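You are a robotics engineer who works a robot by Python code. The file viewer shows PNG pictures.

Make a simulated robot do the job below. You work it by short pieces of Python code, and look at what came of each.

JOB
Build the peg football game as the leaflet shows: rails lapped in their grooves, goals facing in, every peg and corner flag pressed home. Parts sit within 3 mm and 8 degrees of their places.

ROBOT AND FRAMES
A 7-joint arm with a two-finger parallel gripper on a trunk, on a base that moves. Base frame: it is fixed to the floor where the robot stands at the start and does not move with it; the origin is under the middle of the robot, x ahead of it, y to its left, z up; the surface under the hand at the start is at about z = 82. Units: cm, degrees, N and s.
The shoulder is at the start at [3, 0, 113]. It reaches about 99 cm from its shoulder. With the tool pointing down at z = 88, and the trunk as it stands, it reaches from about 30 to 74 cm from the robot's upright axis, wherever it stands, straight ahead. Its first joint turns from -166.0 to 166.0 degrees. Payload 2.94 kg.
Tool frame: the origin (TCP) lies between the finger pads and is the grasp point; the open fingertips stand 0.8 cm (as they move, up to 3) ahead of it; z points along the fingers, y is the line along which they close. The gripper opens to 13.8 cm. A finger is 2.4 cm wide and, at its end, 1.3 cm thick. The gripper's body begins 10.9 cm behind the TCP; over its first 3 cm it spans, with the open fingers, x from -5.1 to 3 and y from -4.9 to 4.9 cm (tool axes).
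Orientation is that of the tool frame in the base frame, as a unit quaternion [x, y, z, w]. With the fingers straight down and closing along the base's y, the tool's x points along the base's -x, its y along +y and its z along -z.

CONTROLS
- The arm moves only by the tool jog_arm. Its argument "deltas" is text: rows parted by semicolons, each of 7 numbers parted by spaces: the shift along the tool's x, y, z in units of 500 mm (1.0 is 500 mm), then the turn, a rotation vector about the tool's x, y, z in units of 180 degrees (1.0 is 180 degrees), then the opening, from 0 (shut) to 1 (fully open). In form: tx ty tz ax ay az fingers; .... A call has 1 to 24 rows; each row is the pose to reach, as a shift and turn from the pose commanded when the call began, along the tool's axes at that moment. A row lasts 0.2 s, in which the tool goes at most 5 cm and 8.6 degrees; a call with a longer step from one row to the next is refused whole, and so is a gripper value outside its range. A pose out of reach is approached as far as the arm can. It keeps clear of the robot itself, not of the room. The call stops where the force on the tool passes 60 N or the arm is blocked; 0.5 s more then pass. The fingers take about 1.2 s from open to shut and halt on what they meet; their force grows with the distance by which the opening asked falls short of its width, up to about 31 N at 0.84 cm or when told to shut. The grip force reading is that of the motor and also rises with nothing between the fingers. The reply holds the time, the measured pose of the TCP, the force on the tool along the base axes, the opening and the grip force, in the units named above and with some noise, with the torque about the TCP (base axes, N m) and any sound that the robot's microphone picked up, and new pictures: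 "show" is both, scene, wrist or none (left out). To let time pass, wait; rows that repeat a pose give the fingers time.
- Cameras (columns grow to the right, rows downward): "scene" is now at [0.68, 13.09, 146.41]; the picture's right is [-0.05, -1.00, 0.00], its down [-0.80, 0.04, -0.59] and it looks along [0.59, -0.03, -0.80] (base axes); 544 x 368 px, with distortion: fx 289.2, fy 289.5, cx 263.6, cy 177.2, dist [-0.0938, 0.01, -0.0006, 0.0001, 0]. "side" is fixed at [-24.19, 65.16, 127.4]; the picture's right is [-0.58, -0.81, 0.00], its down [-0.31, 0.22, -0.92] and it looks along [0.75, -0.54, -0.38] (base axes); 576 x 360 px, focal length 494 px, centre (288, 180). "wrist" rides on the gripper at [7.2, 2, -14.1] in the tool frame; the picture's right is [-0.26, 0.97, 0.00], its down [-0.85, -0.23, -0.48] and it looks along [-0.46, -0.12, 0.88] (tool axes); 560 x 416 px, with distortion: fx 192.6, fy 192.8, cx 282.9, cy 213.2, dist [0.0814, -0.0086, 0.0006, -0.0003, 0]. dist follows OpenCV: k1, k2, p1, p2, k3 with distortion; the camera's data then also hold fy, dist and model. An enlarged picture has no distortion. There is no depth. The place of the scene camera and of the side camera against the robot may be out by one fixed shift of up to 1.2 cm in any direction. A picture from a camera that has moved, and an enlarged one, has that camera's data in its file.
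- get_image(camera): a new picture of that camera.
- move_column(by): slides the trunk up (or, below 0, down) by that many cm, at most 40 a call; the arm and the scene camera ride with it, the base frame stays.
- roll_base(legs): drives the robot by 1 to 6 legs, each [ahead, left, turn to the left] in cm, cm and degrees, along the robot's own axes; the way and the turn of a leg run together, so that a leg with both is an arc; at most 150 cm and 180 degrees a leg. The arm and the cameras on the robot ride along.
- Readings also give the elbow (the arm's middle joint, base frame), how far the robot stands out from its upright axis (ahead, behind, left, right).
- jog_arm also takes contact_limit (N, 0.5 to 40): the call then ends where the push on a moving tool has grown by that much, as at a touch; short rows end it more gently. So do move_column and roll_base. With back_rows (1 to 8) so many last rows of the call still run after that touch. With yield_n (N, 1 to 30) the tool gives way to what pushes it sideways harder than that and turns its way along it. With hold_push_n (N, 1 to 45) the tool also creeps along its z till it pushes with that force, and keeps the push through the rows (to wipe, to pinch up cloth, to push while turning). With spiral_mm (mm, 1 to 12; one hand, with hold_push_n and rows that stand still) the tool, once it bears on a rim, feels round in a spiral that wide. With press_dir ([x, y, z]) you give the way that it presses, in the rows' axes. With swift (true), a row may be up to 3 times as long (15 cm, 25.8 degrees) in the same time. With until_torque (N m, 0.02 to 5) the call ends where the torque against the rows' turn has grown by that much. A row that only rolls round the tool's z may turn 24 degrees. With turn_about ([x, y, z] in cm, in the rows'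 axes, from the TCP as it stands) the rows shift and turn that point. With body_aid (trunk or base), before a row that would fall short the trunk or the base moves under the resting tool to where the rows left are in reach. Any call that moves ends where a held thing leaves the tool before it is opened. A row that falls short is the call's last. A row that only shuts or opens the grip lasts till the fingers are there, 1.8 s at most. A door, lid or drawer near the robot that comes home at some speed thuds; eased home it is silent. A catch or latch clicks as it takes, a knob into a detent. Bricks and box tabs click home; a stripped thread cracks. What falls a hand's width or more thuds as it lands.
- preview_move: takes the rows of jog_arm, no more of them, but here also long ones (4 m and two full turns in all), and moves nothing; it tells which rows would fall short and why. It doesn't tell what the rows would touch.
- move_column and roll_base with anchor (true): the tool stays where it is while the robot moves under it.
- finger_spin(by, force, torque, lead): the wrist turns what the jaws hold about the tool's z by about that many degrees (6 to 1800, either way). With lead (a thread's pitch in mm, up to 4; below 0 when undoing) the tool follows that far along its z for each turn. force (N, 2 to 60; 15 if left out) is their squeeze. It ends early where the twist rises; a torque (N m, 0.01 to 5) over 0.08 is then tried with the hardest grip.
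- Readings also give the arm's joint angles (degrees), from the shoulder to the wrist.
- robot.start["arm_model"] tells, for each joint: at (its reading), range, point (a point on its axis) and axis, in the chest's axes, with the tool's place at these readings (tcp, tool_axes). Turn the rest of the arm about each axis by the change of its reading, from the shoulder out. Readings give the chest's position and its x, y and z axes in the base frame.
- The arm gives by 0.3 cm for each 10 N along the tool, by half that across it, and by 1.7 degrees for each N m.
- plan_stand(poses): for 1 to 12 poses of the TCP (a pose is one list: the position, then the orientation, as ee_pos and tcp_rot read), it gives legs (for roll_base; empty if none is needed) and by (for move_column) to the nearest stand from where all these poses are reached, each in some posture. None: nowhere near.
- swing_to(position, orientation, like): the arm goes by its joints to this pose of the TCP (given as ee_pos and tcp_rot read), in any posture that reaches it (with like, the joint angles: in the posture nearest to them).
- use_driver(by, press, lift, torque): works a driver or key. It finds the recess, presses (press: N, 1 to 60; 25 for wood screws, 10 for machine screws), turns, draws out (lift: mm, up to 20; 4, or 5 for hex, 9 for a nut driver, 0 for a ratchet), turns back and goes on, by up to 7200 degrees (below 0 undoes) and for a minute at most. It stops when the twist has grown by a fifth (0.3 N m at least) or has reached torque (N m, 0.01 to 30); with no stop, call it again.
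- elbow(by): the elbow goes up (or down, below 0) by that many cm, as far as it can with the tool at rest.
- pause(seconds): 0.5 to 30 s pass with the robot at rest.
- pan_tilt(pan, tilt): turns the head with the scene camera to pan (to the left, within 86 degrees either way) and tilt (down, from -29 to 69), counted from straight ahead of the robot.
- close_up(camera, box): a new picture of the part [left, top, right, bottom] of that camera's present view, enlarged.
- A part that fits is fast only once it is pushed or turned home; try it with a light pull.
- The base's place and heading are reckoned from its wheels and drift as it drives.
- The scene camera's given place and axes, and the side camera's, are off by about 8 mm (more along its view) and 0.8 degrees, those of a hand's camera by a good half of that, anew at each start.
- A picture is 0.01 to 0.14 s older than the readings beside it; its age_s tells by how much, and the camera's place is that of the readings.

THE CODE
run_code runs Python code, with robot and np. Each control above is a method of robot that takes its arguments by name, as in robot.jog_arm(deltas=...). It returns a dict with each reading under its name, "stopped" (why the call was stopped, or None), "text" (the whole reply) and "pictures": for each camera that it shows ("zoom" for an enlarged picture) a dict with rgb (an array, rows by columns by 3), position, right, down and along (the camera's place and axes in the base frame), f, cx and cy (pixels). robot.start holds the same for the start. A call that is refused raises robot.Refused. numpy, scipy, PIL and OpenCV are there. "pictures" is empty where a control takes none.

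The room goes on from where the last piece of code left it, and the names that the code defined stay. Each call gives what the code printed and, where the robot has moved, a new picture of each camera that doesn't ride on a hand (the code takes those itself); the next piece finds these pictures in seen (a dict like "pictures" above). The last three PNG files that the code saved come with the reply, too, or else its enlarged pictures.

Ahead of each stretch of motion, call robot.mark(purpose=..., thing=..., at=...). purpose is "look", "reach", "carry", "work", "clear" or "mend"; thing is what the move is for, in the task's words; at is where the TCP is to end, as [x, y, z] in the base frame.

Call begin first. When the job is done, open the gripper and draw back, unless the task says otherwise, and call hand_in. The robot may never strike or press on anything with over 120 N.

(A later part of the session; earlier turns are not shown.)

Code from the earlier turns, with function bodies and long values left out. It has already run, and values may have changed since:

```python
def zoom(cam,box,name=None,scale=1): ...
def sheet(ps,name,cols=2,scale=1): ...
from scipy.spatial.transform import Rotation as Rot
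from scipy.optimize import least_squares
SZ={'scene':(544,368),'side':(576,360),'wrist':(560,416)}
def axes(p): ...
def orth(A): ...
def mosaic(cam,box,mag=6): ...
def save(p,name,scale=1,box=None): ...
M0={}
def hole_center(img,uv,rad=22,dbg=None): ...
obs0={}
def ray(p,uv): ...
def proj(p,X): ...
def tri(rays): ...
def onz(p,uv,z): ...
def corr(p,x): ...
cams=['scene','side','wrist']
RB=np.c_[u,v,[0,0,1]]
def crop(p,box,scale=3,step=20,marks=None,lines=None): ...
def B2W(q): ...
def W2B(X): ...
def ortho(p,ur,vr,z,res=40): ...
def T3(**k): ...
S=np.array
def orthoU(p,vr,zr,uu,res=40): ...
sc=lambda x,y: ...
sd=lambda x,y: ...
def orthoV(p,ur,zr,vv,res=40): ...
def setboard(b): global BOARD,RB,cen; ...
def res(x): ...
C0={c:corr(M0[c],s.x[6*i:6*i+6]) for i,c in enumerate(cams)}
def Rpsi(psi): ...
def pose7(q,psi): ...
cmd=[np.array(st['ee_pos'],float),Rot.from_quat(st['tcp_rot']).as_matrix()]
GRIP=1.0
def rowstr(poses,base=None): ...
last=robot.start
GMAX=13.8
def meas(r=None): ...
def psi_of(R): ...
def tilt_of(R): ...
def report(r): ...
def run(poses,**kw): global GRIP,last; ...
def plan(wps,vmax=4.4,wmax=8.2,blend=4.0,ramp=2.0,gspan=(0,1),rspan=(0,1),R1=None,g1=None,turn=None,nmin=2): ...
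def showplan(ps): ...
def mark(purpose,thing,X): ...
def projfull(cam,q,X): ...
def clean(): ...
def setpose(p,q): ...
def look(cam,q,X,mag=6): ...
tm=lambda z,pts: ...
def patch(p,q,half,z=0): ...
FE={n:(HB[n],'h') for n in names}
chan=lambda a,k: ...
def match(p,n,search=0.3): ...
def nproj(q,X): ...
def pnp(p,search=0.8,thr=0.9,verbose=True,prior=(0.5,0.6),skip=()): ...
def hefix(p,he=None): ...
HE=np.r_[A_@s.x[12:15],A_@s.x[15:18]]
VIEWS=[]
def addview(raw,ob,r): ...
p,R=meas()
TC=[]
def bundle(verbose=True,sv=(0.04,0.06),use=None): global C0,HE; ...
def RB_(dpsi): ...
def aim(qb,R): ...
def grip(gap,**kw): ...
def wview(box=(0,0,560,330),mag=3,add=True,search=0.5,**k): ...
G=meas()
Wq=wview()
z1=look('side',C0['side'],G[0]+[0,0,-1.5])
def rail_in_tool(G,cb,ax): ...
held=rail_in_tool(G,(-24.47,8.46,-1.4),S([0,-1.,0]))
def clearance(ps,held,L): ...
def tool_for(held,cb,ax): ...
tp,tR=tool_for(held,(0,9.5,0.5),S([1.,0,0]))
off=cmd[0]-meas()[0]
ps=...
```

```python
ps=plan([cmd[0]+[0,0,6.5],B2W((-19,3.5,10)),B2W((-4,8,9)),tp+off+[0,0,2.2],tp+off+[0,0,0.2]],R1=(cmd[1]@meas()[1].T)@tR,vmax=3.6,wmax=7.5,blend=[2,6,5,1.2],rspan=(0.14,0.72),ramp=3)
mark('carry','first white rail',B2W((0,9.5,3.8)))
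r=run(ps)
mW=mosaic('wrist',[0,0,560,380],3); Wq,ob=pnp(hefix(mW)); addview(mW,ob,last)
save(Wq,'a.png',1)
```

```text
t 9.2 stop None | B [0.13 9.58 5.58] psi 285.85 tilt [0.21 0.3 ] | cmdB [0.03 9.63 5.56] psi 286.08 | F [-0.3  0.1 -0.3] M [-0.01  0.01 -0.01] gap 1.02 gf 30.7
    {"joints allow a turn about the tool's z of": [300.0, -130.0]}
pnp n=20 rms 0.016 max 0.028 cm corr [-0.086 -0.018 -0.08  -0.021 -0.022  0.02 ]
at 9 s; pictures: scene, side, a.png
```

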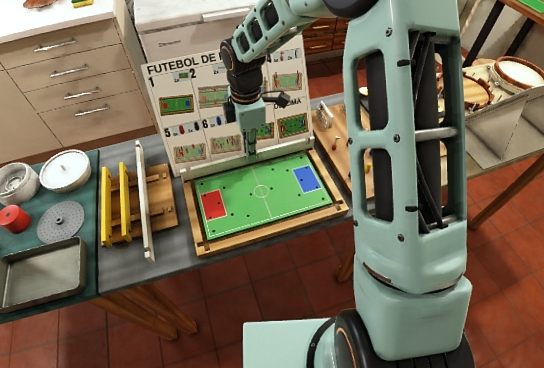

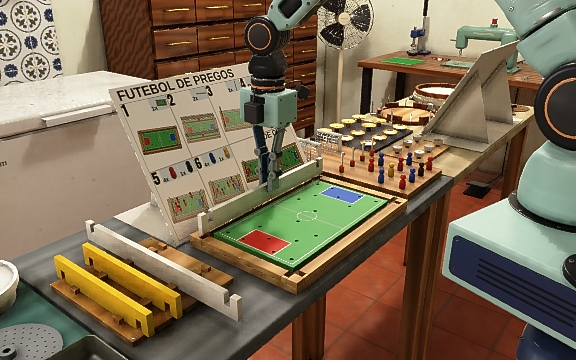

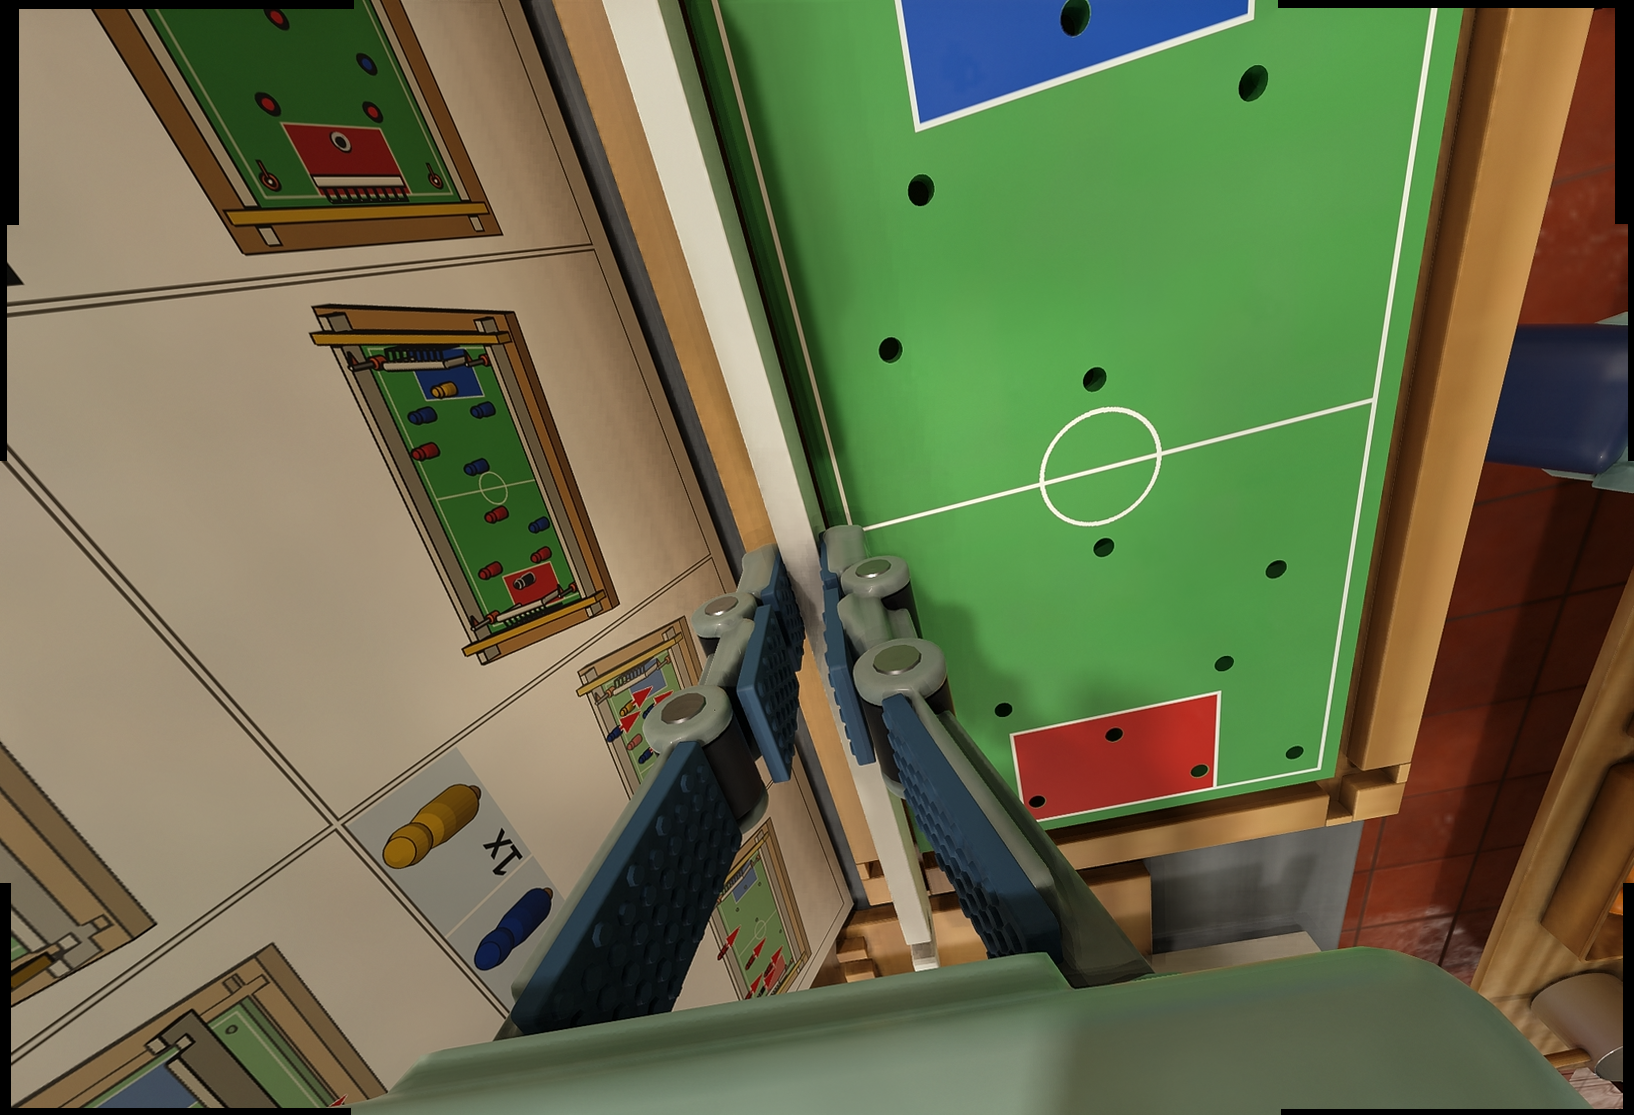

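```python
from scipy.ndimage import map_coordinates, gaussian_filter
def fixedview(cam,pts,pad=25,mag=6,fit=True):
    """sharp picture of the board-frame points pts from scene or side"""
    uv=S([projfull(cam,C0[cam],B2W(q)) for q in pts]); W,H=SZ[cam]
    box=[max(0,uv[:,0].min()-pad/2),max(0,uv[:,1].min()-pad/2),min(W,uv[:,0].max()+pad/2),min(H,uv[:,1].max()+pad/2)]
    m=mosaic(cam,box,mag)
    if cam=='scene':
        q=setpose(m,C0[cam]); q['position']=C0[cam]['position']+(m['position']-M0[cam]['position'])
    else: q=setpose(m,C0[cam])
    if fit: q,ob=pnp(q,search=0.3,thr=0.85,prior=(0.03,0.05))
    return q
def rail_edges(L,T,H,notch_up,nc):
    E=[]; h=T/2; l=L/2; nw=0.6
    X,Y,Z=np.eye(3)
    for sy in(-1,1):
        for z,nz,hasn in((H,Z,notch_up),(0,-Z,not notch_up)):
            segs=[(-l+.1,-nc-nw-.2),(-nc+nw+.2,-1.8),(1.8,nc-nw-.2),(nc+nw+.2,l-.1)] if hasn else [(-l+.1,-1.8),(1.8,l-.1)]
            for a,b in segs: E.append((S([a,sy*h,z]),S([b,sy*h,z]),sy*Y,nz))
        for sx in(-1,1): E.append((S([sx*l,sy*h,.15]),S([sx*l,sy*h,H-.15]),sx*X,sy*Y))
    for sx in(-1,1):
        E.append((S([sx*l,-h+.1,H]),S([sx*l,h-.1,H]),sx*X,Z)); E.append((S([sx*l,-h+.1,0]),S([sx*l,h-.1,0]),sx*X,-Z))
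    return E
def fit_edges(pics,model,x0,R0,prior,search=(0.3,0.12,0.06),zmin=-9,gmin=5,verbose=True,keep=None):
    """x: position (board), turn (deg, board axes) and further model numbers"""
    x=np.array(x0,float); gs=[gaussian_filter(p['rgb'].astype(np.float32),(0.8,0.8,0)) for p in pics]
    def world(x,pts): return B2W(x[:3]+pts@(Rot.from_rotvec(np.radians(x[3:6])).as_matrix()@R0).T)
    for se in search:
        E=model(x[6:]); Rm=RB@Rot.from_rotvec(np.radians(x[3:6])).as_matrix()@R0; O=[]
        for k,(p,g) in enumerate(zip(pics,gs)):
            Hh_,Ww=g.shape[:2]
            for ei,(a,b,n1,n2) in enumerate(E):
                n=max(3,int(np.linalg.norm(b-a)/0.35)); n=min(n,45)
                for t in (np.arange(n)+.5)/n:
                    X=world(x,a+(b-a)*t); vd=p['position']-X; D=np.linalg.norm(vd); vd/=D
                    d1,d2=vd@Rm@n1,vd@Rm@n2
                    if max(d1,d2)<0.12 or min(abs(d1),abs(d2))<0.03: continue
                    if W2B(X)[2]<zmin or (keep is not None and not keep(k,W2B(X),ei)): continue
                    if (X-p['position'])@p['along']<1: continue
                    uv=proj(p,X); tv=proj(p,world(x,a+(b-a)*(t+0.01)))-uv; tv/=np.linalg.norm(tv); nv=S([-tv[1],tv[0]])
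                    w=max(2.5,se*p['f']/D); ts=np.arange(-w-1,w+1.01,0.25); pts=uv+ts[:,None]*nv-0.5
                    if pts.min()<3 or pts[:,0].max()>Ww-4 or pts[:,1].max()>Hh_-4: continue
                    pr=np.mean([np.stack([map_coordinates(g[...,c],[pts[:,1]+o*tv[1],pts[:,0]+o*tv[0]],order=1) for c in range(3)],1) for o in(-1.5,0,1.5)],0)
                    if pr.max(1).min()<1: continue
                    gr=np.linalg.norm(pr[4:]-pr[:-4],axis=1); tt=ts[2:-2]; gw=gr*np.exp(-0.5*(tt/w)**2); j=gw.argmax()
                    if gr[j]<gmin or j<3 or j>len(gr)-4: continue
                    sl=slice(max(0,j-4),j+5); wv=np.clip(gr[sl]-0.5*gr[j],0,None); o=(tt[sl]*wv).sum()/wv.sum()
                    O.append((k,ei,t,uv+o*nv,nv,D/p['f']))
        ks=S([o[0] for o in O]);eis=S([o[1] for o in O]);tt=S([o[2] for o in O]);UV=S([o[3] for o in O]);NV=S([o[4] for o in O]);SC=S([o[5] for o in O])
        def f(x):
            E=model(x[6:]); A=S([e[0] for e in E])[eis]; B=S([e[1] for e in E])[eis]; X=world(x,A+(B-A)*tt[:,None]); r=np.zeros(len(O))
            for k,p in enumerate(pics):
                m=ks==k
                if m.any(): r[m]=((proj(p,X[m])-UV[m])*NV[m]).sum(1)*SC[m]/0.015
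            return np.r_[r,(x-x0)/prior]
        so=least_squares(f,x,loss='cauchy',f_scale=1.5); x=so.x
    if verbose: print('fit',x,'n',[(int((ks==k).sum()),int((abs(so.fun[:len(O)][ks==k])<2).sum())) for k in range(len(pics))])
    segs=[(world(x,a),world(x,b)) for a,b,_,_ in model(x[6:])]
    return x,segs,(ks,UV,so.fun[:len(O)],eis)
def over(p,X,half,scale,segs=(),marks=None):
    c=proj(p,X); return crop(p,[c[0]-half,c[1]-half,c[0]+half,c[1]+half],scale,0,marks=marks,lines=[(proj(p,a),proj(p,b)) for a,b in segs])
def held_pose(held):
    p,R=meas(); return W2B(p+R@held[0]),RB.T@R@held[1]
allb=[(-19,-12,0),(19,-12,0),(-19,12,5),(19,12,5)]
Vs=fixedview('side',allb); Vc=fixedview('scene',allb)
cb,Rb=held_pose(held); print('by the arm',cb,np.degrees(Rot.from_matrix(Rb).as_rotvec()))
wm=lambda m:rail_edges(m[0],m[1],m[2],True,16.5)
x0=np.r_[cb,np.degrees(Rot.from_matrix(Rb).as_rotvec()),36.9,0.98,3.58]
xr,segs,dbg=fit_edges([Wq,Vs,Vc],wm,x0,np.eye(3),S([.2,.2,.2,.5,.5,.5,.1,.05,.05]))
sheet([over(V,B2W((su*17.5,9.5,2)),80,3.4,segs) for su in(-1,1) for V in(Vs,Vc)]+[over(Wq,B2W((-15,9.5,4)),80,3.4,segs),over(Wq,B2W((9,9.5,4)),80,3.4,segs)],'a.png',3)
```

```text
pnp n=34 rms 0.012 max 0.021 cm corr [ 0.003  0.001  0.    -0.002  0.003 -0.   ]
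pnp n=34 rms 0.006 max 0.012 cm corr [-0.009  0.003 -0.055 -0.001 -0.034 -0.014]
by the arm [0.082 9.642 0.77 ] [ 0.087 -0.06  -0.137]
fit [ 0.049  9.747  0.596  2.699 -0.166 -0.061 37.04   0.947  3.826] n [(142, 136), (273, 248), (284, 271)]
at 9 s; pictures: a.png
```

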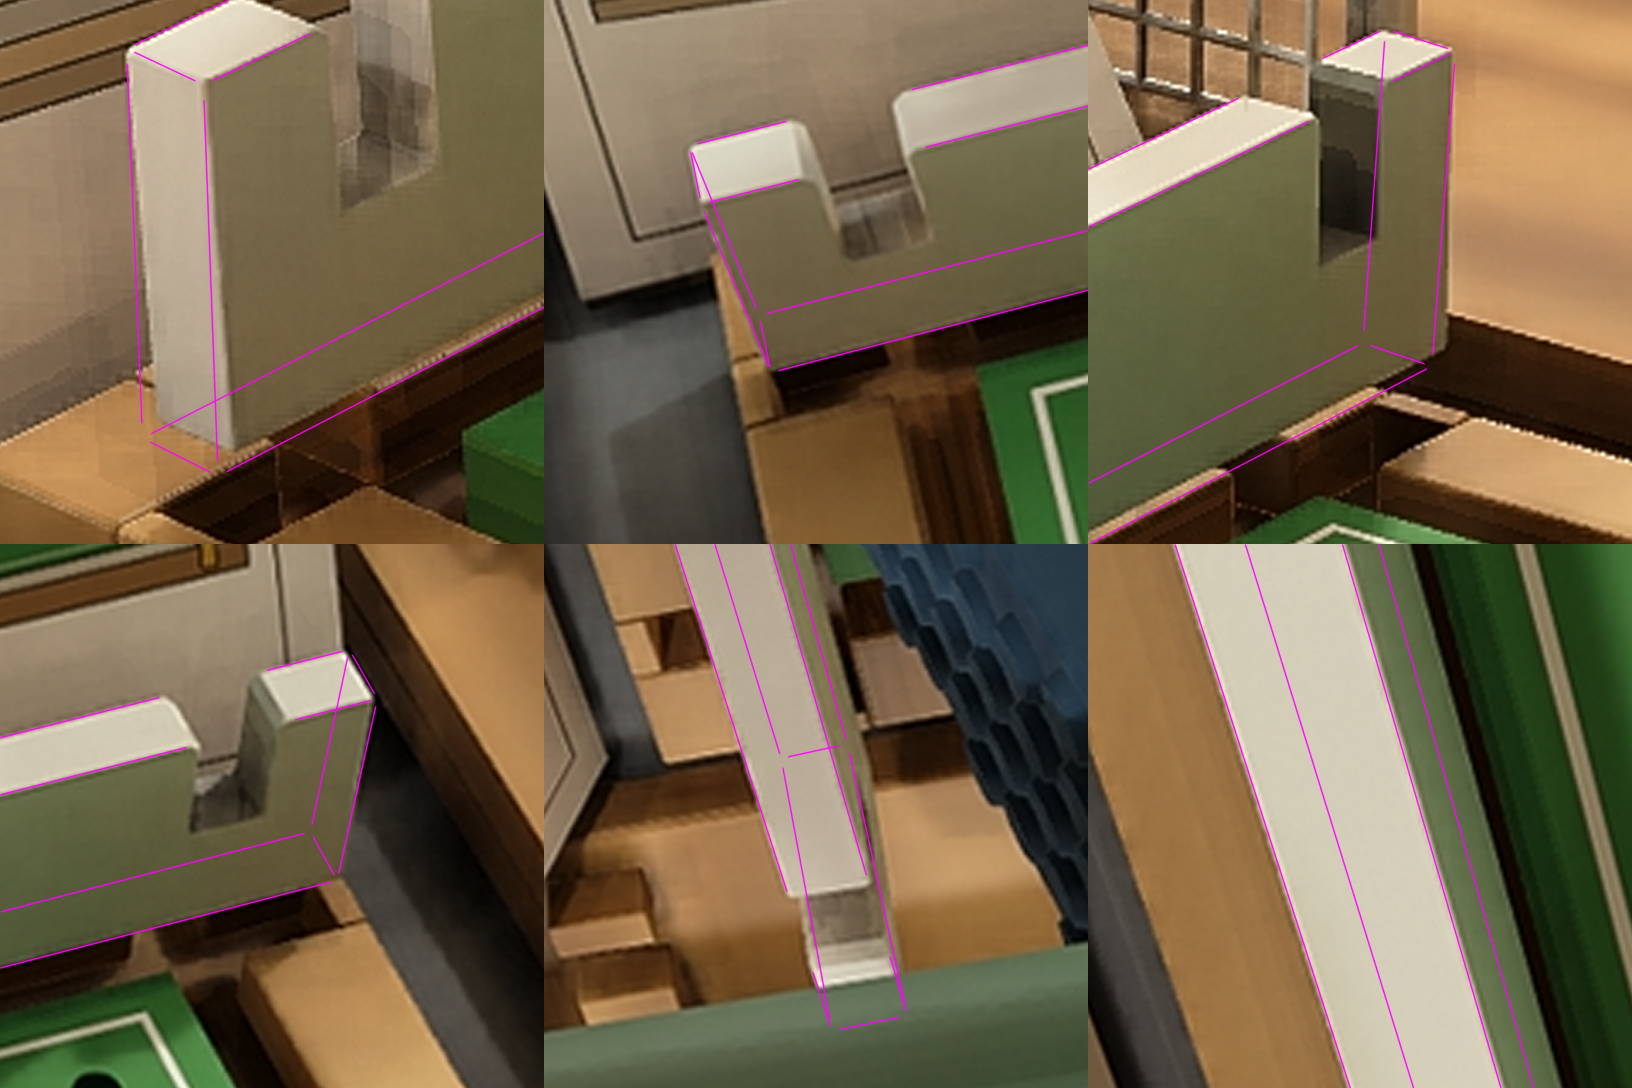

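```python
Rv=Rot.from_rotvec([0,0,np.pi/2]).as_matrix()
ym=lambda m:rail_edges(m[0],m[1],m[2],False,9.5)
RK={}
for nm,uu,mod,L in(('W1',-24.47,wm,36.9),('W2',-29.27,wm,36.9),('Y1',-34.07,ym,22.9),('Y2',-38.87,ym,22.9)):
    RK[nm]=fit_edges([C0['wrist'],C0['side'],C0['scene']],mod,np.r_[uu,8.46,-1.4,0,0,0,L,0.98,3.6],Rv,S([.2,.2,.2,.05,.05,.3,.1,.05,.05]),search=(0.12,0.08,0.05))[0]
x0=np.r_[0.05,9.58,0.82,0.1,-0.16,-0.06,36.95,0.96,3.58]
xr,segs,dbg=fit_edges([Wq,Vs,Vc],wm,x0,np.eye(3),S([.2,.2,.2,.3,.5,.5,.1,.05,.02]),search=(0.1,0.06,0.05))
sheet([over(V,B2W((su*17.5,9.5,2)),80,3.4,segs) for su in(-1,1) for V in(Vs,Vc)]+[over(Wq,B2W((-15,9.5,4)),80,3.4,segs),over(Wq,B2W((9,9.5,4)),80,3.4,segs)],'a.png',3)
# grooves, measured in the start pictures
def profile(p,a,b,wdir,wid,z=0):
    ts=np.linspace(0,1,200); a,b=S(a,float),S(b,float); out=[]
    for o in np.linspace(-wid,wid,15):
        uv=proj(p,B2W(np.c_[a+(b-a)*ts[:,None]+S(wdir)*o,np.full(200,z)]))-0.5
        out.append(np.stack([map_coordinates(p['rgb'][...,c].astype(float),[uv[:,1],uv[:,0]],order=1) for c in range(3)],1))
    return np.mean(out,0),a+(b-a)*ts[:,None]
def edge_at(p,c,d,wid=1.0,half=0.2,z=0):
    c,d=S(c,float),S(d,float); pr,q=profile(p,c-d*half,c+d*half,[-d[1],d[0]],wid,z); g=np.linalg.norm(np.gradient(gaussian_filter(pr,(5,0)),axis=0),axis=1); g=np.clip(g-0.6*g.max(),0,None); return round(float((q@d*g).sum()/g.sum()),3)
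for c in cams:
    print(c,[edge_at(C0[c],(0,v_),(0,1),3) for v_ in(8.94,10.06,-8.94,-10.06)],[edge_at(C0[c],(u_,0),(1,0),3) for u_ in(15.94,17.06,-15.94,-17.06)],[edge_at(C0[c],(u_,-9.5),(1,0),.3) for u_ in(18.56,-18.56)],[edge_at(C0[c],(-16.5,v_),(0,1),.3) for v_ in(11.56,-11.56)])
```

```text
fit [-24.503   8.517  -1.394  -0.056   0.064  -0.026  37.013   0.982   3.531] n [(254, 239), (280, 268), (286, 171)]
fit [-29.295   8.483  -1.397  -0.073   0.016  -0.055  36.941   0.984   3.527] n [(241, 230), (281, 270), (287, 82)]
fit [-34.096   8.492  -1.406  -0.086   0.045  -0.062  22.934   0.981   3.528] n [(165, 165), (174, 164), (183, 24)]
fit [-38.906   8.5    -1.402   0.011  -0.449   0.012  22.979   0.973   3.574] n [(70, 29), (177, 176), (182, 141)]
fit [ 0.02   9.538  0.868 -0.436 -0.183 -0.075 36.968  0.98   3.552] n [(141, 136), (268, 253), (282, 279)]
scene [8.954, 10.05, -8.953, -10.087] [15.946, 17.061, -15.951, -17.079] [18.576, -18.576] [11.566, -11.577]
side [8.942, 10.036, -8.963, -10.125] [15.924, 17.057, -15.974, -17.129] [18.536, -18.615] [11.541, -11.604]
wrist [8.945, 10.045, -8.95, -10.013] [15.955, 17.08, -15.945, -17.059] [18.588, -18.565] [11.547, -11.567]
at 9 s; pictures: a.png
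```

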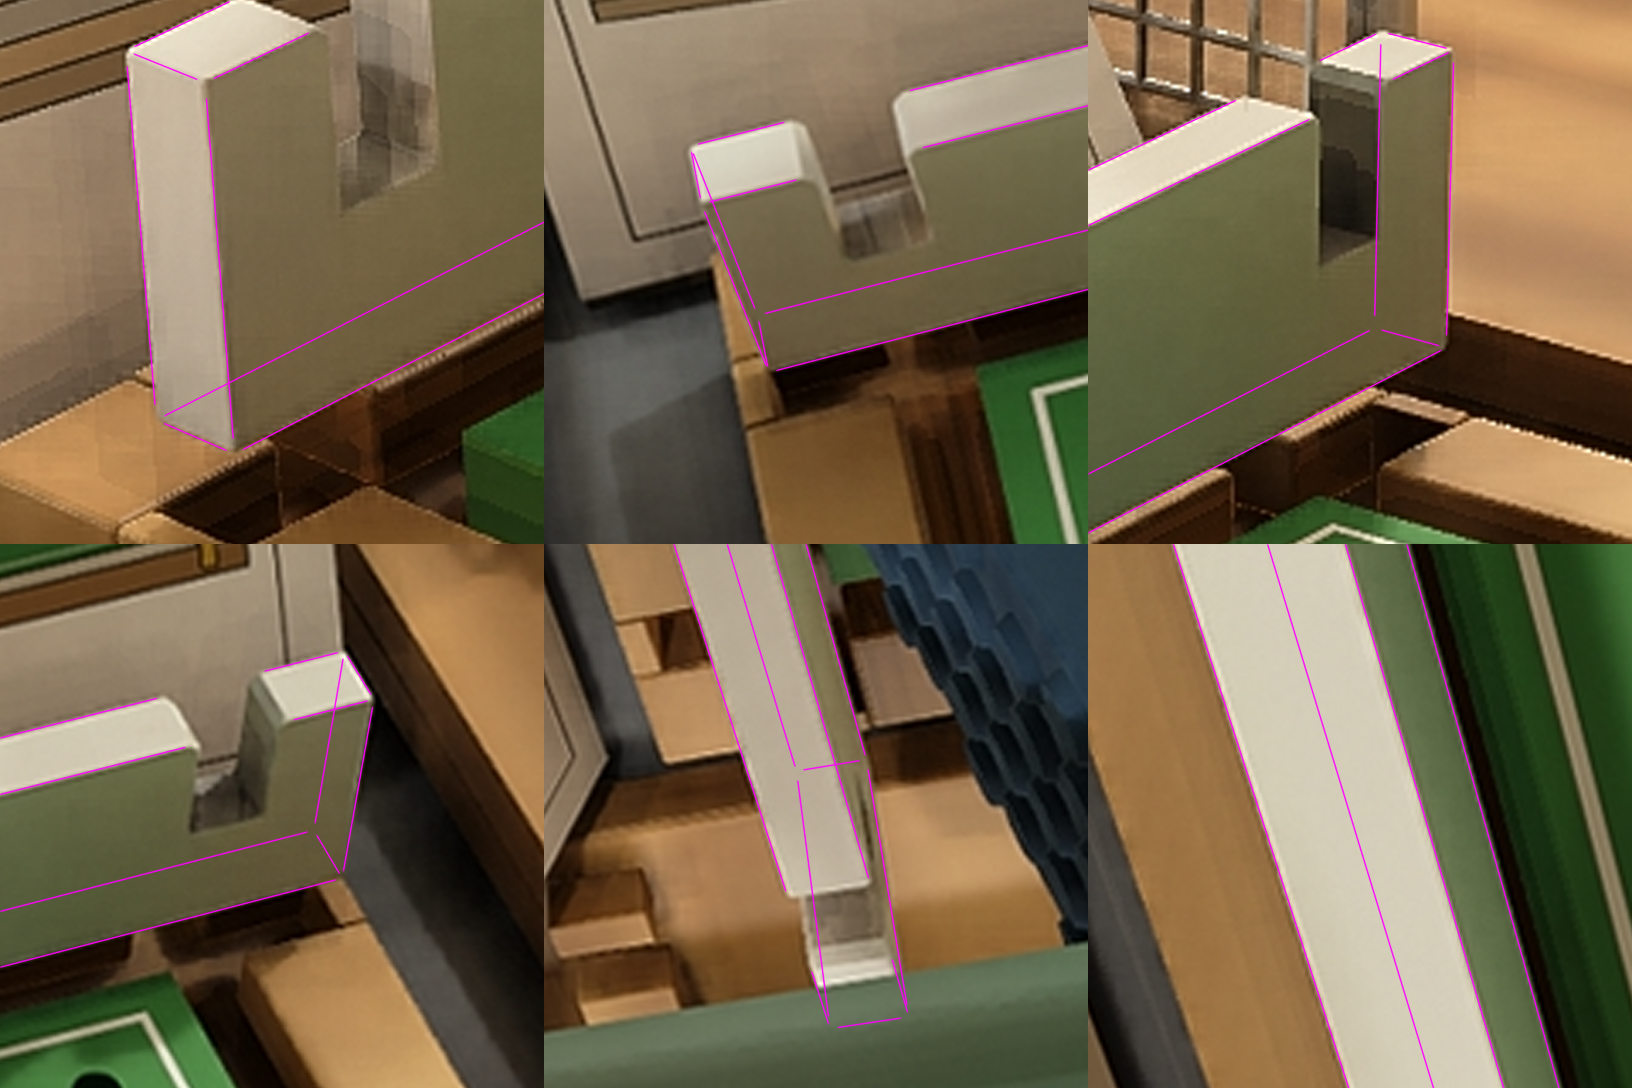

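```python
def corrected(xr,target,dz=0,kr=(1,1,1)):
    """tool command that brings the held part's origin from xr to target (board u, v), undoing its turn"""
    Rc=RB@Rot.from_rotvec(-np.radians(xr[3:6])*S(kr)).as_matrix()@RB.T
    o=B2W(xr[:3]); pm,_=meas()
    newp=B2W([target[0],target[1],xr[2]+dz])+Rc@(pm-o)
    return cmd[0]+(newp-pm),Rc@cmd[1]
def descend(p1,R1,depth,step=0.3,first=0.3):
    n=int(np.ceil((depth-first)/step)); zs=np.r_[first,first+(depth-first)*np.arange(1,n+1)/n]
    return [(p1-[0,0,z],R1,GRIP) for z in zs]
p1,R1=corrected(xr,(0,9.5),kr=(0,1,1))
mark('carry','first white rail',B2W((0,9.5,3.7)))
zs=meas()[0][2]
r=run(descend(p1,R1,0.868+1.0+0.12),contact_limit=6)
print('sank',zs-meas()[0][2])
```

```text
t 10.8 stop None | B [0.01 9.57 3.7 ] psi 285.85 tilt [0.11 0.23] | cmdB [0.02 9.59 3.57] psi 286.15 | F [-0.4 -0.5  2.8] M [-0.04  0.19  0.08] gap 1.02 gf 30.9
    {"joints allow a turn about the tool's z of": [300.0, -130.0]}
sank 1.8799999999999955
at 11 s; pictures: scene, side
```

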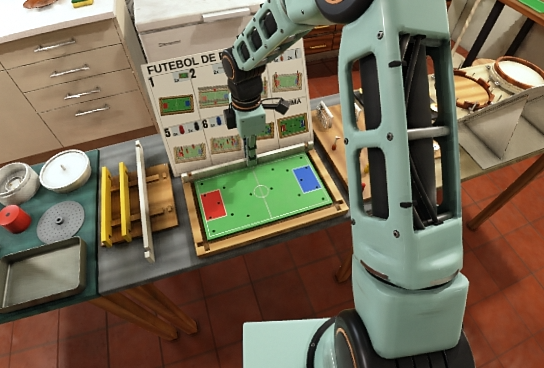

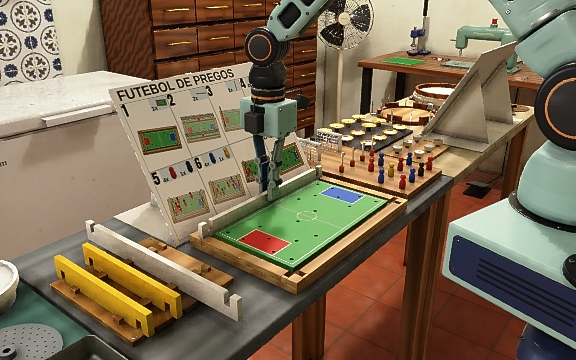

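```python
Vs=fixedview('side',allb); Vc=fixedview('scene',allb)
xs,segs,dbg=fit_edges([Vs,Vc],wm,np.r_[0,9.5,-1.0,0,0,0,36.97,0.98,3.56],np.eye(3),S([.2,.2,.2,.3,.5,.5,.05,.02,.01]),search=(0.1,0.06,0.05),zmin=0.1)
sheet([over(V,B2W((su*17.5,9.5,1)),90,4,[]) for su in(-1,1) for V in(Vs,Vc)],'a.png',2)
```

```text
pnp n=34 rms 0.012 max 0.021 cm corr [ 0.001  0.001 -0.001 -0.002  0.002  0.001]
pnp n=34 rms 0.007 max 0.013 cm corr [-0.001  0.007 -0.063  0.009 -0.048 -0.011]
fit [-0.05   9.559 -0.994  0.244 -0.026 -0.044 36.961  0.974  3.56 ] n [(185, 181), (186, 184)]
at 11 s; pictures: a.png
```

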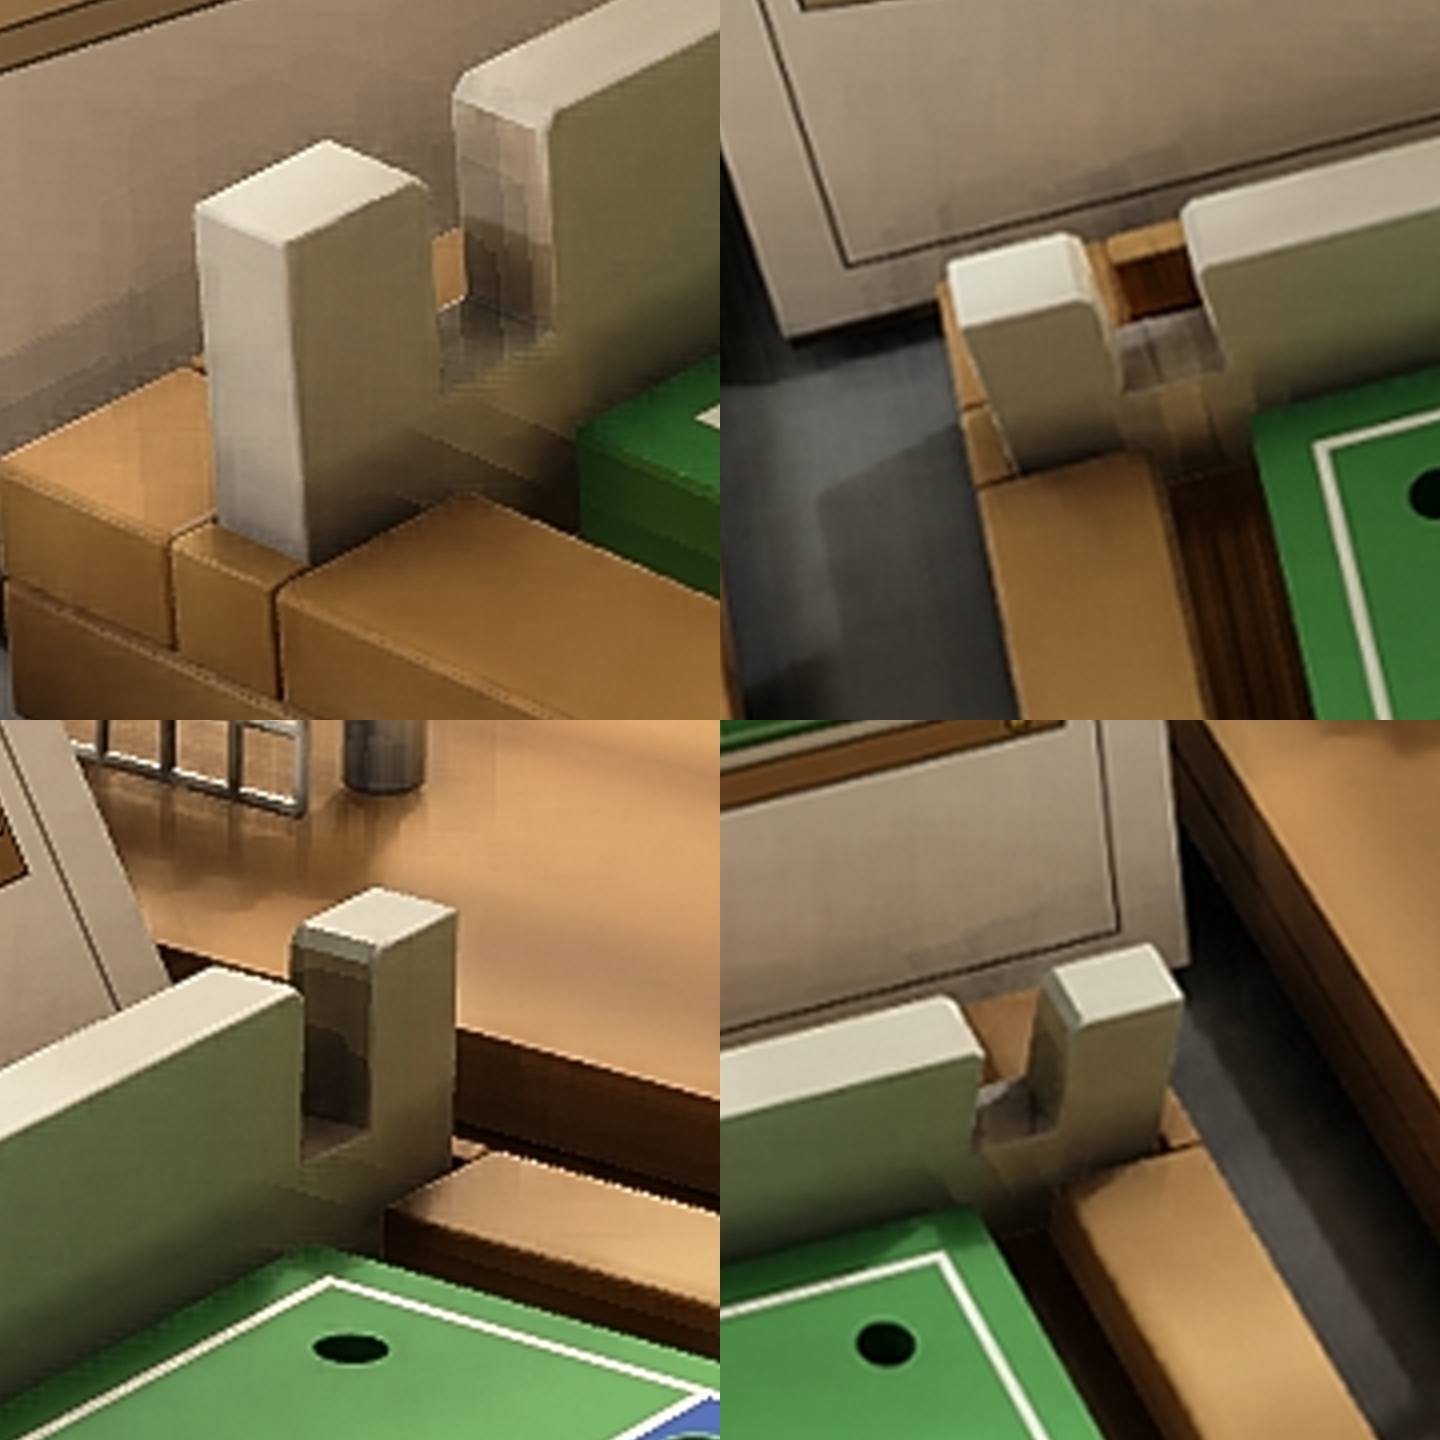

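```python
x=bundle()
print(W2B(meas()[0]))
mark('clear','first white rail',cmd[0]+[0,0,4])
r=grip(2.6)
tp=B2W((-29.3,8.5+0.1,3.3))
ps=plan([cmd[0]+[0,0,5.0],B2W((-14,6.5,9.5)),tp+[0,0,5],tp+[0,0,1.0],tp],R1=RB_(180),g1=3.0/GMAX,vmax=4.0,blend=[2.5,8,3,0.4],rspan=(0.12,0.8),gspan=(0.1,0.5),ramp=3)
print(len(ps))
mark('reach','second white rail',tp)
r=run(ps)
```

```text
cost 73.7 board [43.379 12.67  84.633 16.01 ] +- [0.039 0.024 0.092 0.09 ] 
HE [ 0.214  0.303  0.278  0.464  0.3   -0.116] +- [0.035 0.052 0.083 0.039 0.055 0.084]
[[ 0.006 -0.066  0.015  0.034 -0.04  -0.022]
 [-0.004  0.077  0.027 -0.032  0.013  0.005]
 [-0.003 -0.027  0.008  0.011  0.025  0.016]
 [-0.017 -0.007 -0.053 -0.013 -0.013  0.012]] [ 0.33  -0.559 -0.108]
[0.028 9.522 3.697]
t 11.8 stop None | B [0.02 9.5  3.7 ] psi 285.85 tilt [0.05 0.32] | cmdB [0.04 9.54 3.57] psi 286.15 | F [-0.3  0.4 -0.1] M [-0.01 -0.03  0.02] gap 2.62 gf 0.1
    {'mean force': [0.04, 0.03, -0.02], "joints allow a turn about the tool's z of": [300.0, -130.0]}
18
t 15.8 stop None | B [-29.17   8.57   3.23] psi 195.87 tilt [ 0.31 -0.28] | cmdB [-29.3   8.6   3.3] psi 196.01 | F [ 0.  -0.2 -0.4] M [-0.03  0.02  0.  ] gap 2.93 gf 0.0
    {"joints allow a turn about the tool's z of": [170.0, -240.0]}
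at 16 s; pictures: scene, side
```

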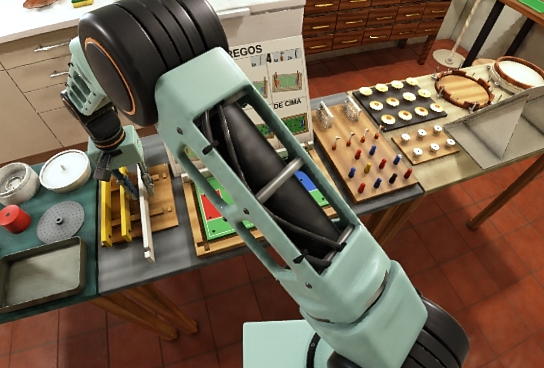

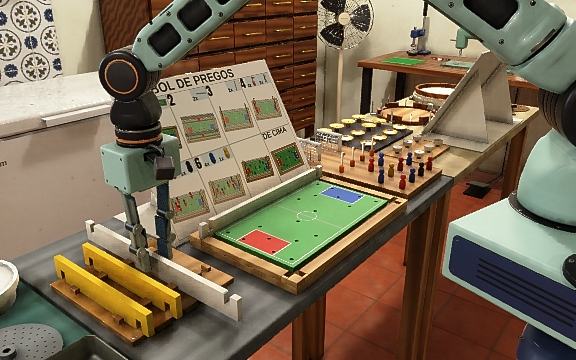

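```python
def grasp_at(qb,gap_mid,g=0.0):
    d=B2W(qb)-meas()[0]; d[2]=0
    p1=cmd[0]+d
    return run([(p1,cmd[1].copy(),gap_mid/GMAX),(p1,cmd[1].copy(),g)])
r=grasp_at((-29.3,8.5,3.3),1.9)
G=meas()
held=rail_in_tool(G,(W2B(G[0])[0],8.5,-1.4),S([0,-1.,0]))
tp,tR=tool_for(held,(0,-9.5,0.7),S([1.,0,0])); tR=Rot.from_rotvec([0,0,np.radians(0.3)]).as_matrix()@Rpsi(psi_of(tR))
ps=plan([cmd[0]+[0,0,6.7],B2W((-21,1,10)),B2W((-4,-8,9)),tp+[0,0,2.2],tp],R1=tR,vmax=3.6,wmax=7.5,blend=[2,6,5,1.2],rspan=(0.12,0.7),ramp=3)
print(len(ps),clearance(ps,held,37),psi_of(tR)); 
print(robot.preview_move(deltas=rowstr(ps))['text'])
assert 0.9<r['finger_gap']<1.15 and min(clearance(ps,held,37))>1.5
mark('carry','second white rail',B2W((0,-9.5,3.7)))
r=run(ps)
mW=mosaic('wrist',[0,0,560,380],3); Wq,ob=pnp(hefix(mW)); addview(mW,ob,last)
Vs=fixedview('side',allb); Vc=fixedview('scene',allb)
cb,Rb=held_pose(held); a0=np.degrees(Rot.from_matrix(Rb).as_rotvec()); print('by the arm',cb,a0)
xr,segs,dbg=fit_edges([Wq,Vs,Vc],wm,np.r_[cb,a0,36.97,0.98,3.56],np.eye(3),S([.2,.2,.2,.3,.5,.5,.05,.02,.01]),search=(0.15,0.1,0.06,0.05))
sheet([over(V,B2W((su*17.5,-9.5,2)),90,3.0,segs) for su in(-1,1) for V in(Vs,Vc)]+[over(Wq,B2W((-15,-9.5,4)),90,3.0,segs),over(Wq,B2W((9,-9.5,4)),90,3.0,segs)],'a.png',3)
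```

```text
t 16.6 stop None | B [-29.29   8.62   3.15] psi 195.87 tilt [ 0.19 -0.26] | cmdB [-29.43   8.53   3.3 ] psi 196.01 | F [ 1.2 -0.  -0.4] M [-0.02 -0.02 -0.01] gap 0.98 gf 30.3
    {"joints allow a turn about the tool's z of": [170.0, -240.0]}
21 (np.float64(7.5), np.float64(-3.07)) 286.17065946845776
every row is in reach
Traceback (most recent call last):
  File "code27", line 13, in <module>
    assert 0.9<r['finger_gap']<1.15 and min(clearance(ps,held,37))>1.5
           ^^^^^^^^^^^^^^^^^^^^^^^^^^^^^^^^^^^^^^^^^^^^^^^^^^^^^^^^^^^
AssertionError
at 17 s; pictures: scene, side
```

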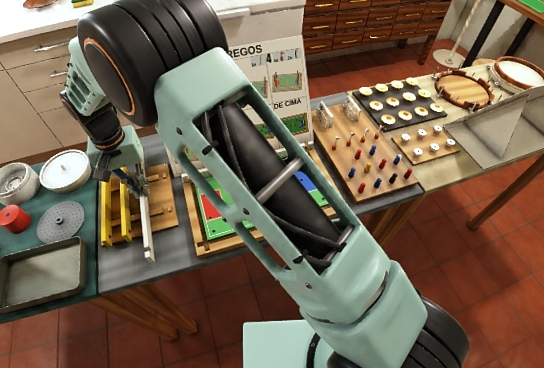

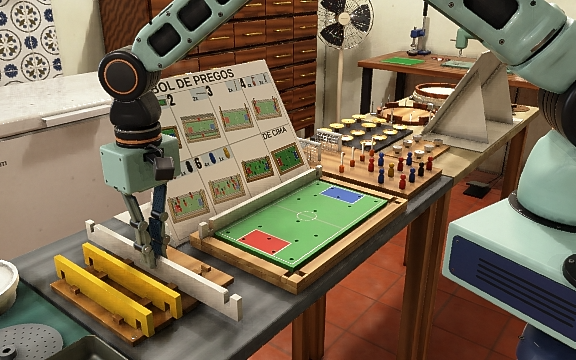

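```python
def boxdist(q,b):
    return np.linalg.norm(np.maximum(0,np.maximum(S(b[0])-q,q-S(b[1]))))
def clear2(ps,held,L,boxes):
    out=[99]*len(boxes)
    for p,R,g in ps:
        for s_ in np.linspace(-L/2,L/2,40):
            q=W2B(p+R@(held[0]+held[1]@S([s_,0,0])))
            out=[min(o,boxdist(q,b)) for o,b in zip(out,boxes)]
    return np.round(out,1)
c=clear2(ps,held,37,[((-39.5,-3,-2),(-33.6,20,2.2)),((-18.5,9,-1),(18.5,10,2.6)),((22,-10.5,-2),(41.5,24,4.5))]); print(c)
assert c.min()>2
mark('carry','second white rail',B2W((0,-9.5,3.5)))
r=run(ps)
mW=mosaic('wrist',[0,0,560,380],3); Wq,ob=pnp(hefix(mW)); addview(mW,ob,last)
Vs=fixedview('side',allb); Vc=fixedview('scene',allb)
cb,Rb=held_pose(held); a0=np.degrees(Rot.from_matrix(Rb).as_rotvec()); print('by the arm',cb,a0)
xr,segs,dbg=fit_edges([Wq,Vs,Vc],wm,np.r_[cb,a0,36.97,0.98,3.56],np.eye(3),S([.2,.2,.2,.3,.5,.5,.05,.02,.01]),search=(0.15,0.1,0.06,0.05))
sheet([over(V,B2W((su*17.5,-9.5,2)),90,3.0,segs) for su in(-1,1) for V in(Vs,Vc)]+[over(Wq,B2W((-15,-9.5,4)),90,3.0,segs),over(Wq,B2W((9,-9.5,4)),90,3.0,segs)],'a.png',3)
```

```text
[3.1 7.5 3.5]
t 21.3 stop None | B [-0.01 -9.61  5.24] psi 285.94 tilt [ 0.32 -0.05] | cmdB [-0.12 -9.5   5.25] psi 286.17 | F [ 0.1  0.4 -0.8] M [0.01 0.02 0.01] gap 0.98 gf 30.8
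    {"joints allow a turn about the tool's z of": [320.0, -150.0]}
pnp n=22 rms 0.010 max 0.015 cm corr [ 0.064 -0.087  0.023  0.135  0.141 -0.095]
pnp n=23 rms 0.012 max 0.019 cm corr [-0.003  0.002  0.004 -0.001  0.003  0.002]
pnp n=18 rms 0.006 max 0.011 cm corr [ 0.003 -0.002 -0.033  0.009 -0.009 -0.01 ]
by the arm [ 0.117 -9.628  0.69 ] [-0.24  -0.062  0.067]
fit [ 0.068 -9.579  0.614 -0.243 -0.035  0.023 36.975  0.978  3.549] n [(140, 105), (279, 274), (282, 242)]
at 21 s; pictures: scene, side, a.png
```

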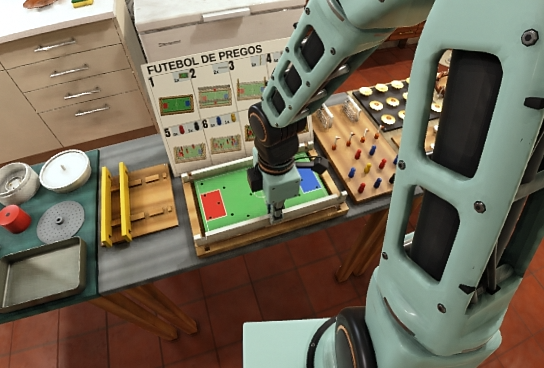

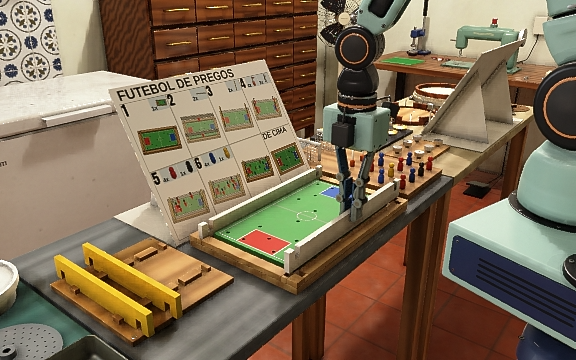

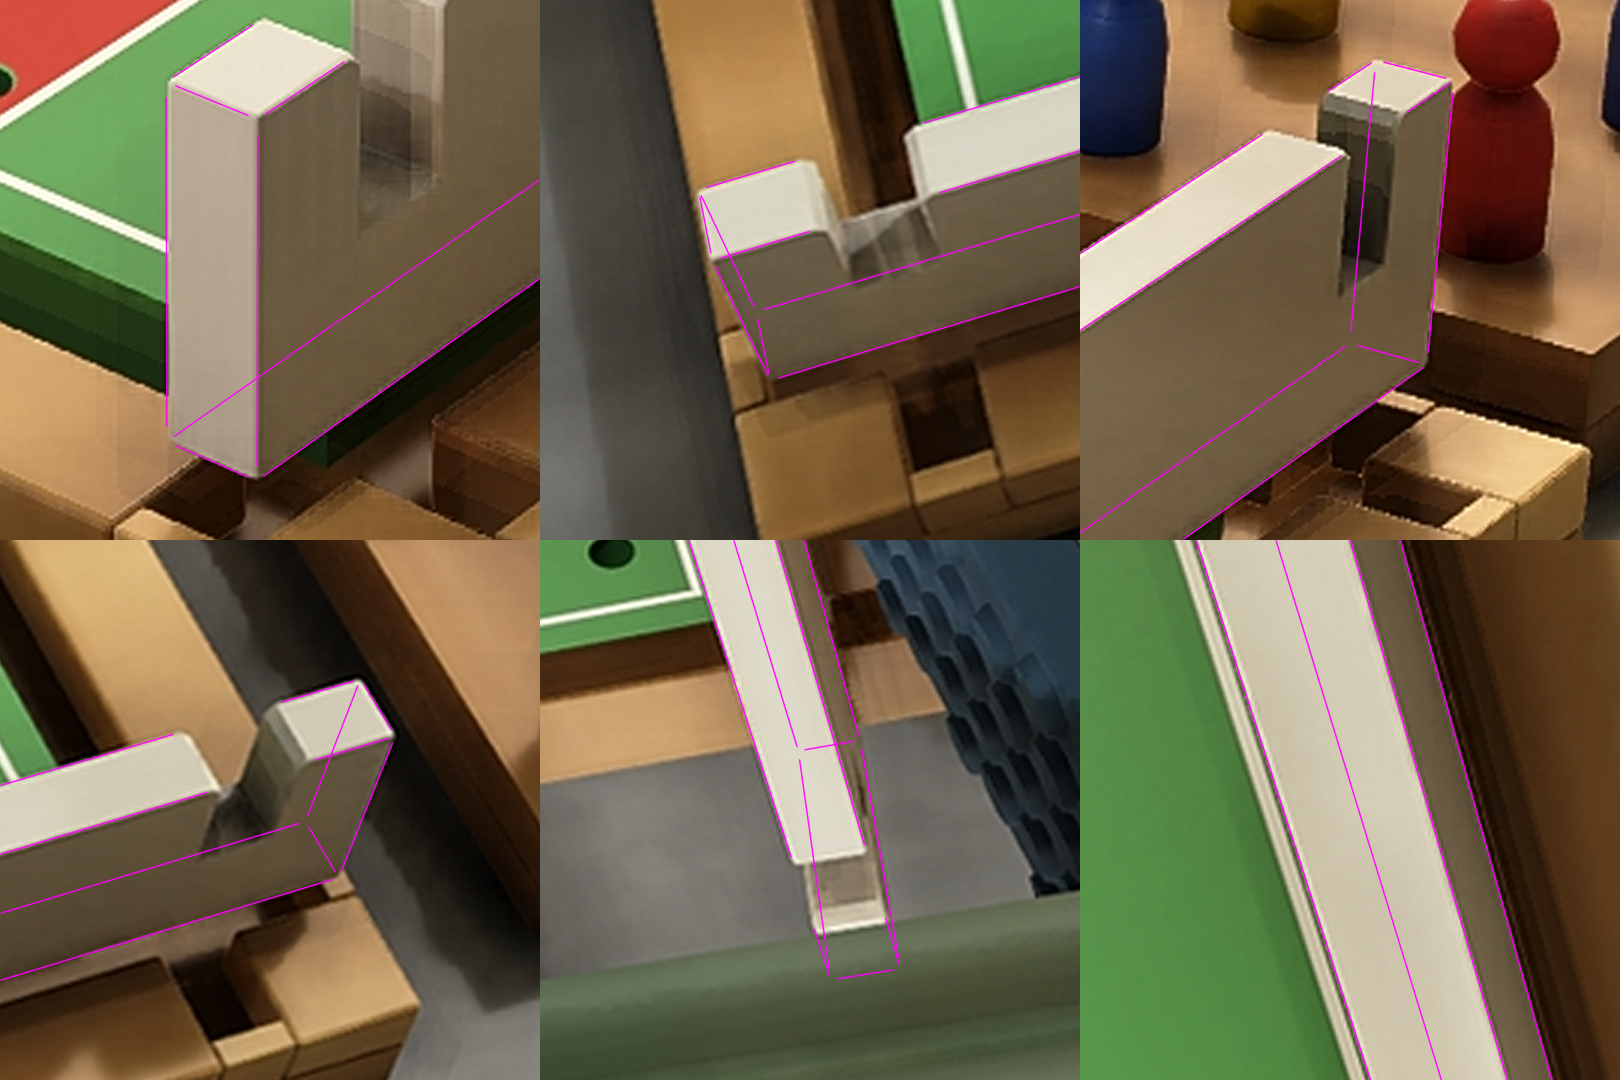

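```python
p1,R1=corrected(xr,(0.02,-9.51),kr=(0,0,0))
zs=meas()[0][2]
r=run(descend(p1,R1,xr[2]+1.0+0.12),contact_limit=6)
print('sank',zs-meas()[0][2],'of',xr[2]+1)
Vs=fixedview('side',allb); Vc=fixedview('scene',allb)
xs,segs,dbg=fit_edges([Vs,Vc],wm,np.r_[0,-9.5,xr[2]-(zs-meas()[0][2]),0,0,0,36.97,0.98,3.56],np.eye(3),S([.2,.2,.2,.3,.5,.5,.05,.02,.01]),search=(0.1,0.06,0.05),zmin=0.1)
sheet([over(V,B2W((su*17.5,-9.5,1)),90,3,[]) for su in(-1,1) for V in(Vs,Vc)],'a.png',2)
```

```text
t 22.9 stop None | B [-0.14 -9.53  3.51] psi 285.85 tilt [0.34 0.11] | cmdB [-0.17 -9.43  3.51] psi 286.17 | F [0.1 1.1 2.9] M [-0.03 -0.3  -0.07] gap 0.98 gf 31.3
    {"joints allow a turn about the tool's z of": [320.0, -150.0]}
sank 1.730000000000004 of 1.6143077587188128
pnp n=24 rms 0.012 max 0.019 cm corr [ 0.     0.002  0.009 -0.004  0.008  0.003]
pnp n=21 rms 0.007 max 0.014 cm corr [ 0.003 -0.002 -0.042  0.006 -0.03  -0.012]
fit [-0.029 -9.462 -1.004  0.049  0.008  0.001 37.003  0.976  3.56 ] n [(178, 173), (186, 180)]
at 23 s; pictures: scene, side, a.png
```

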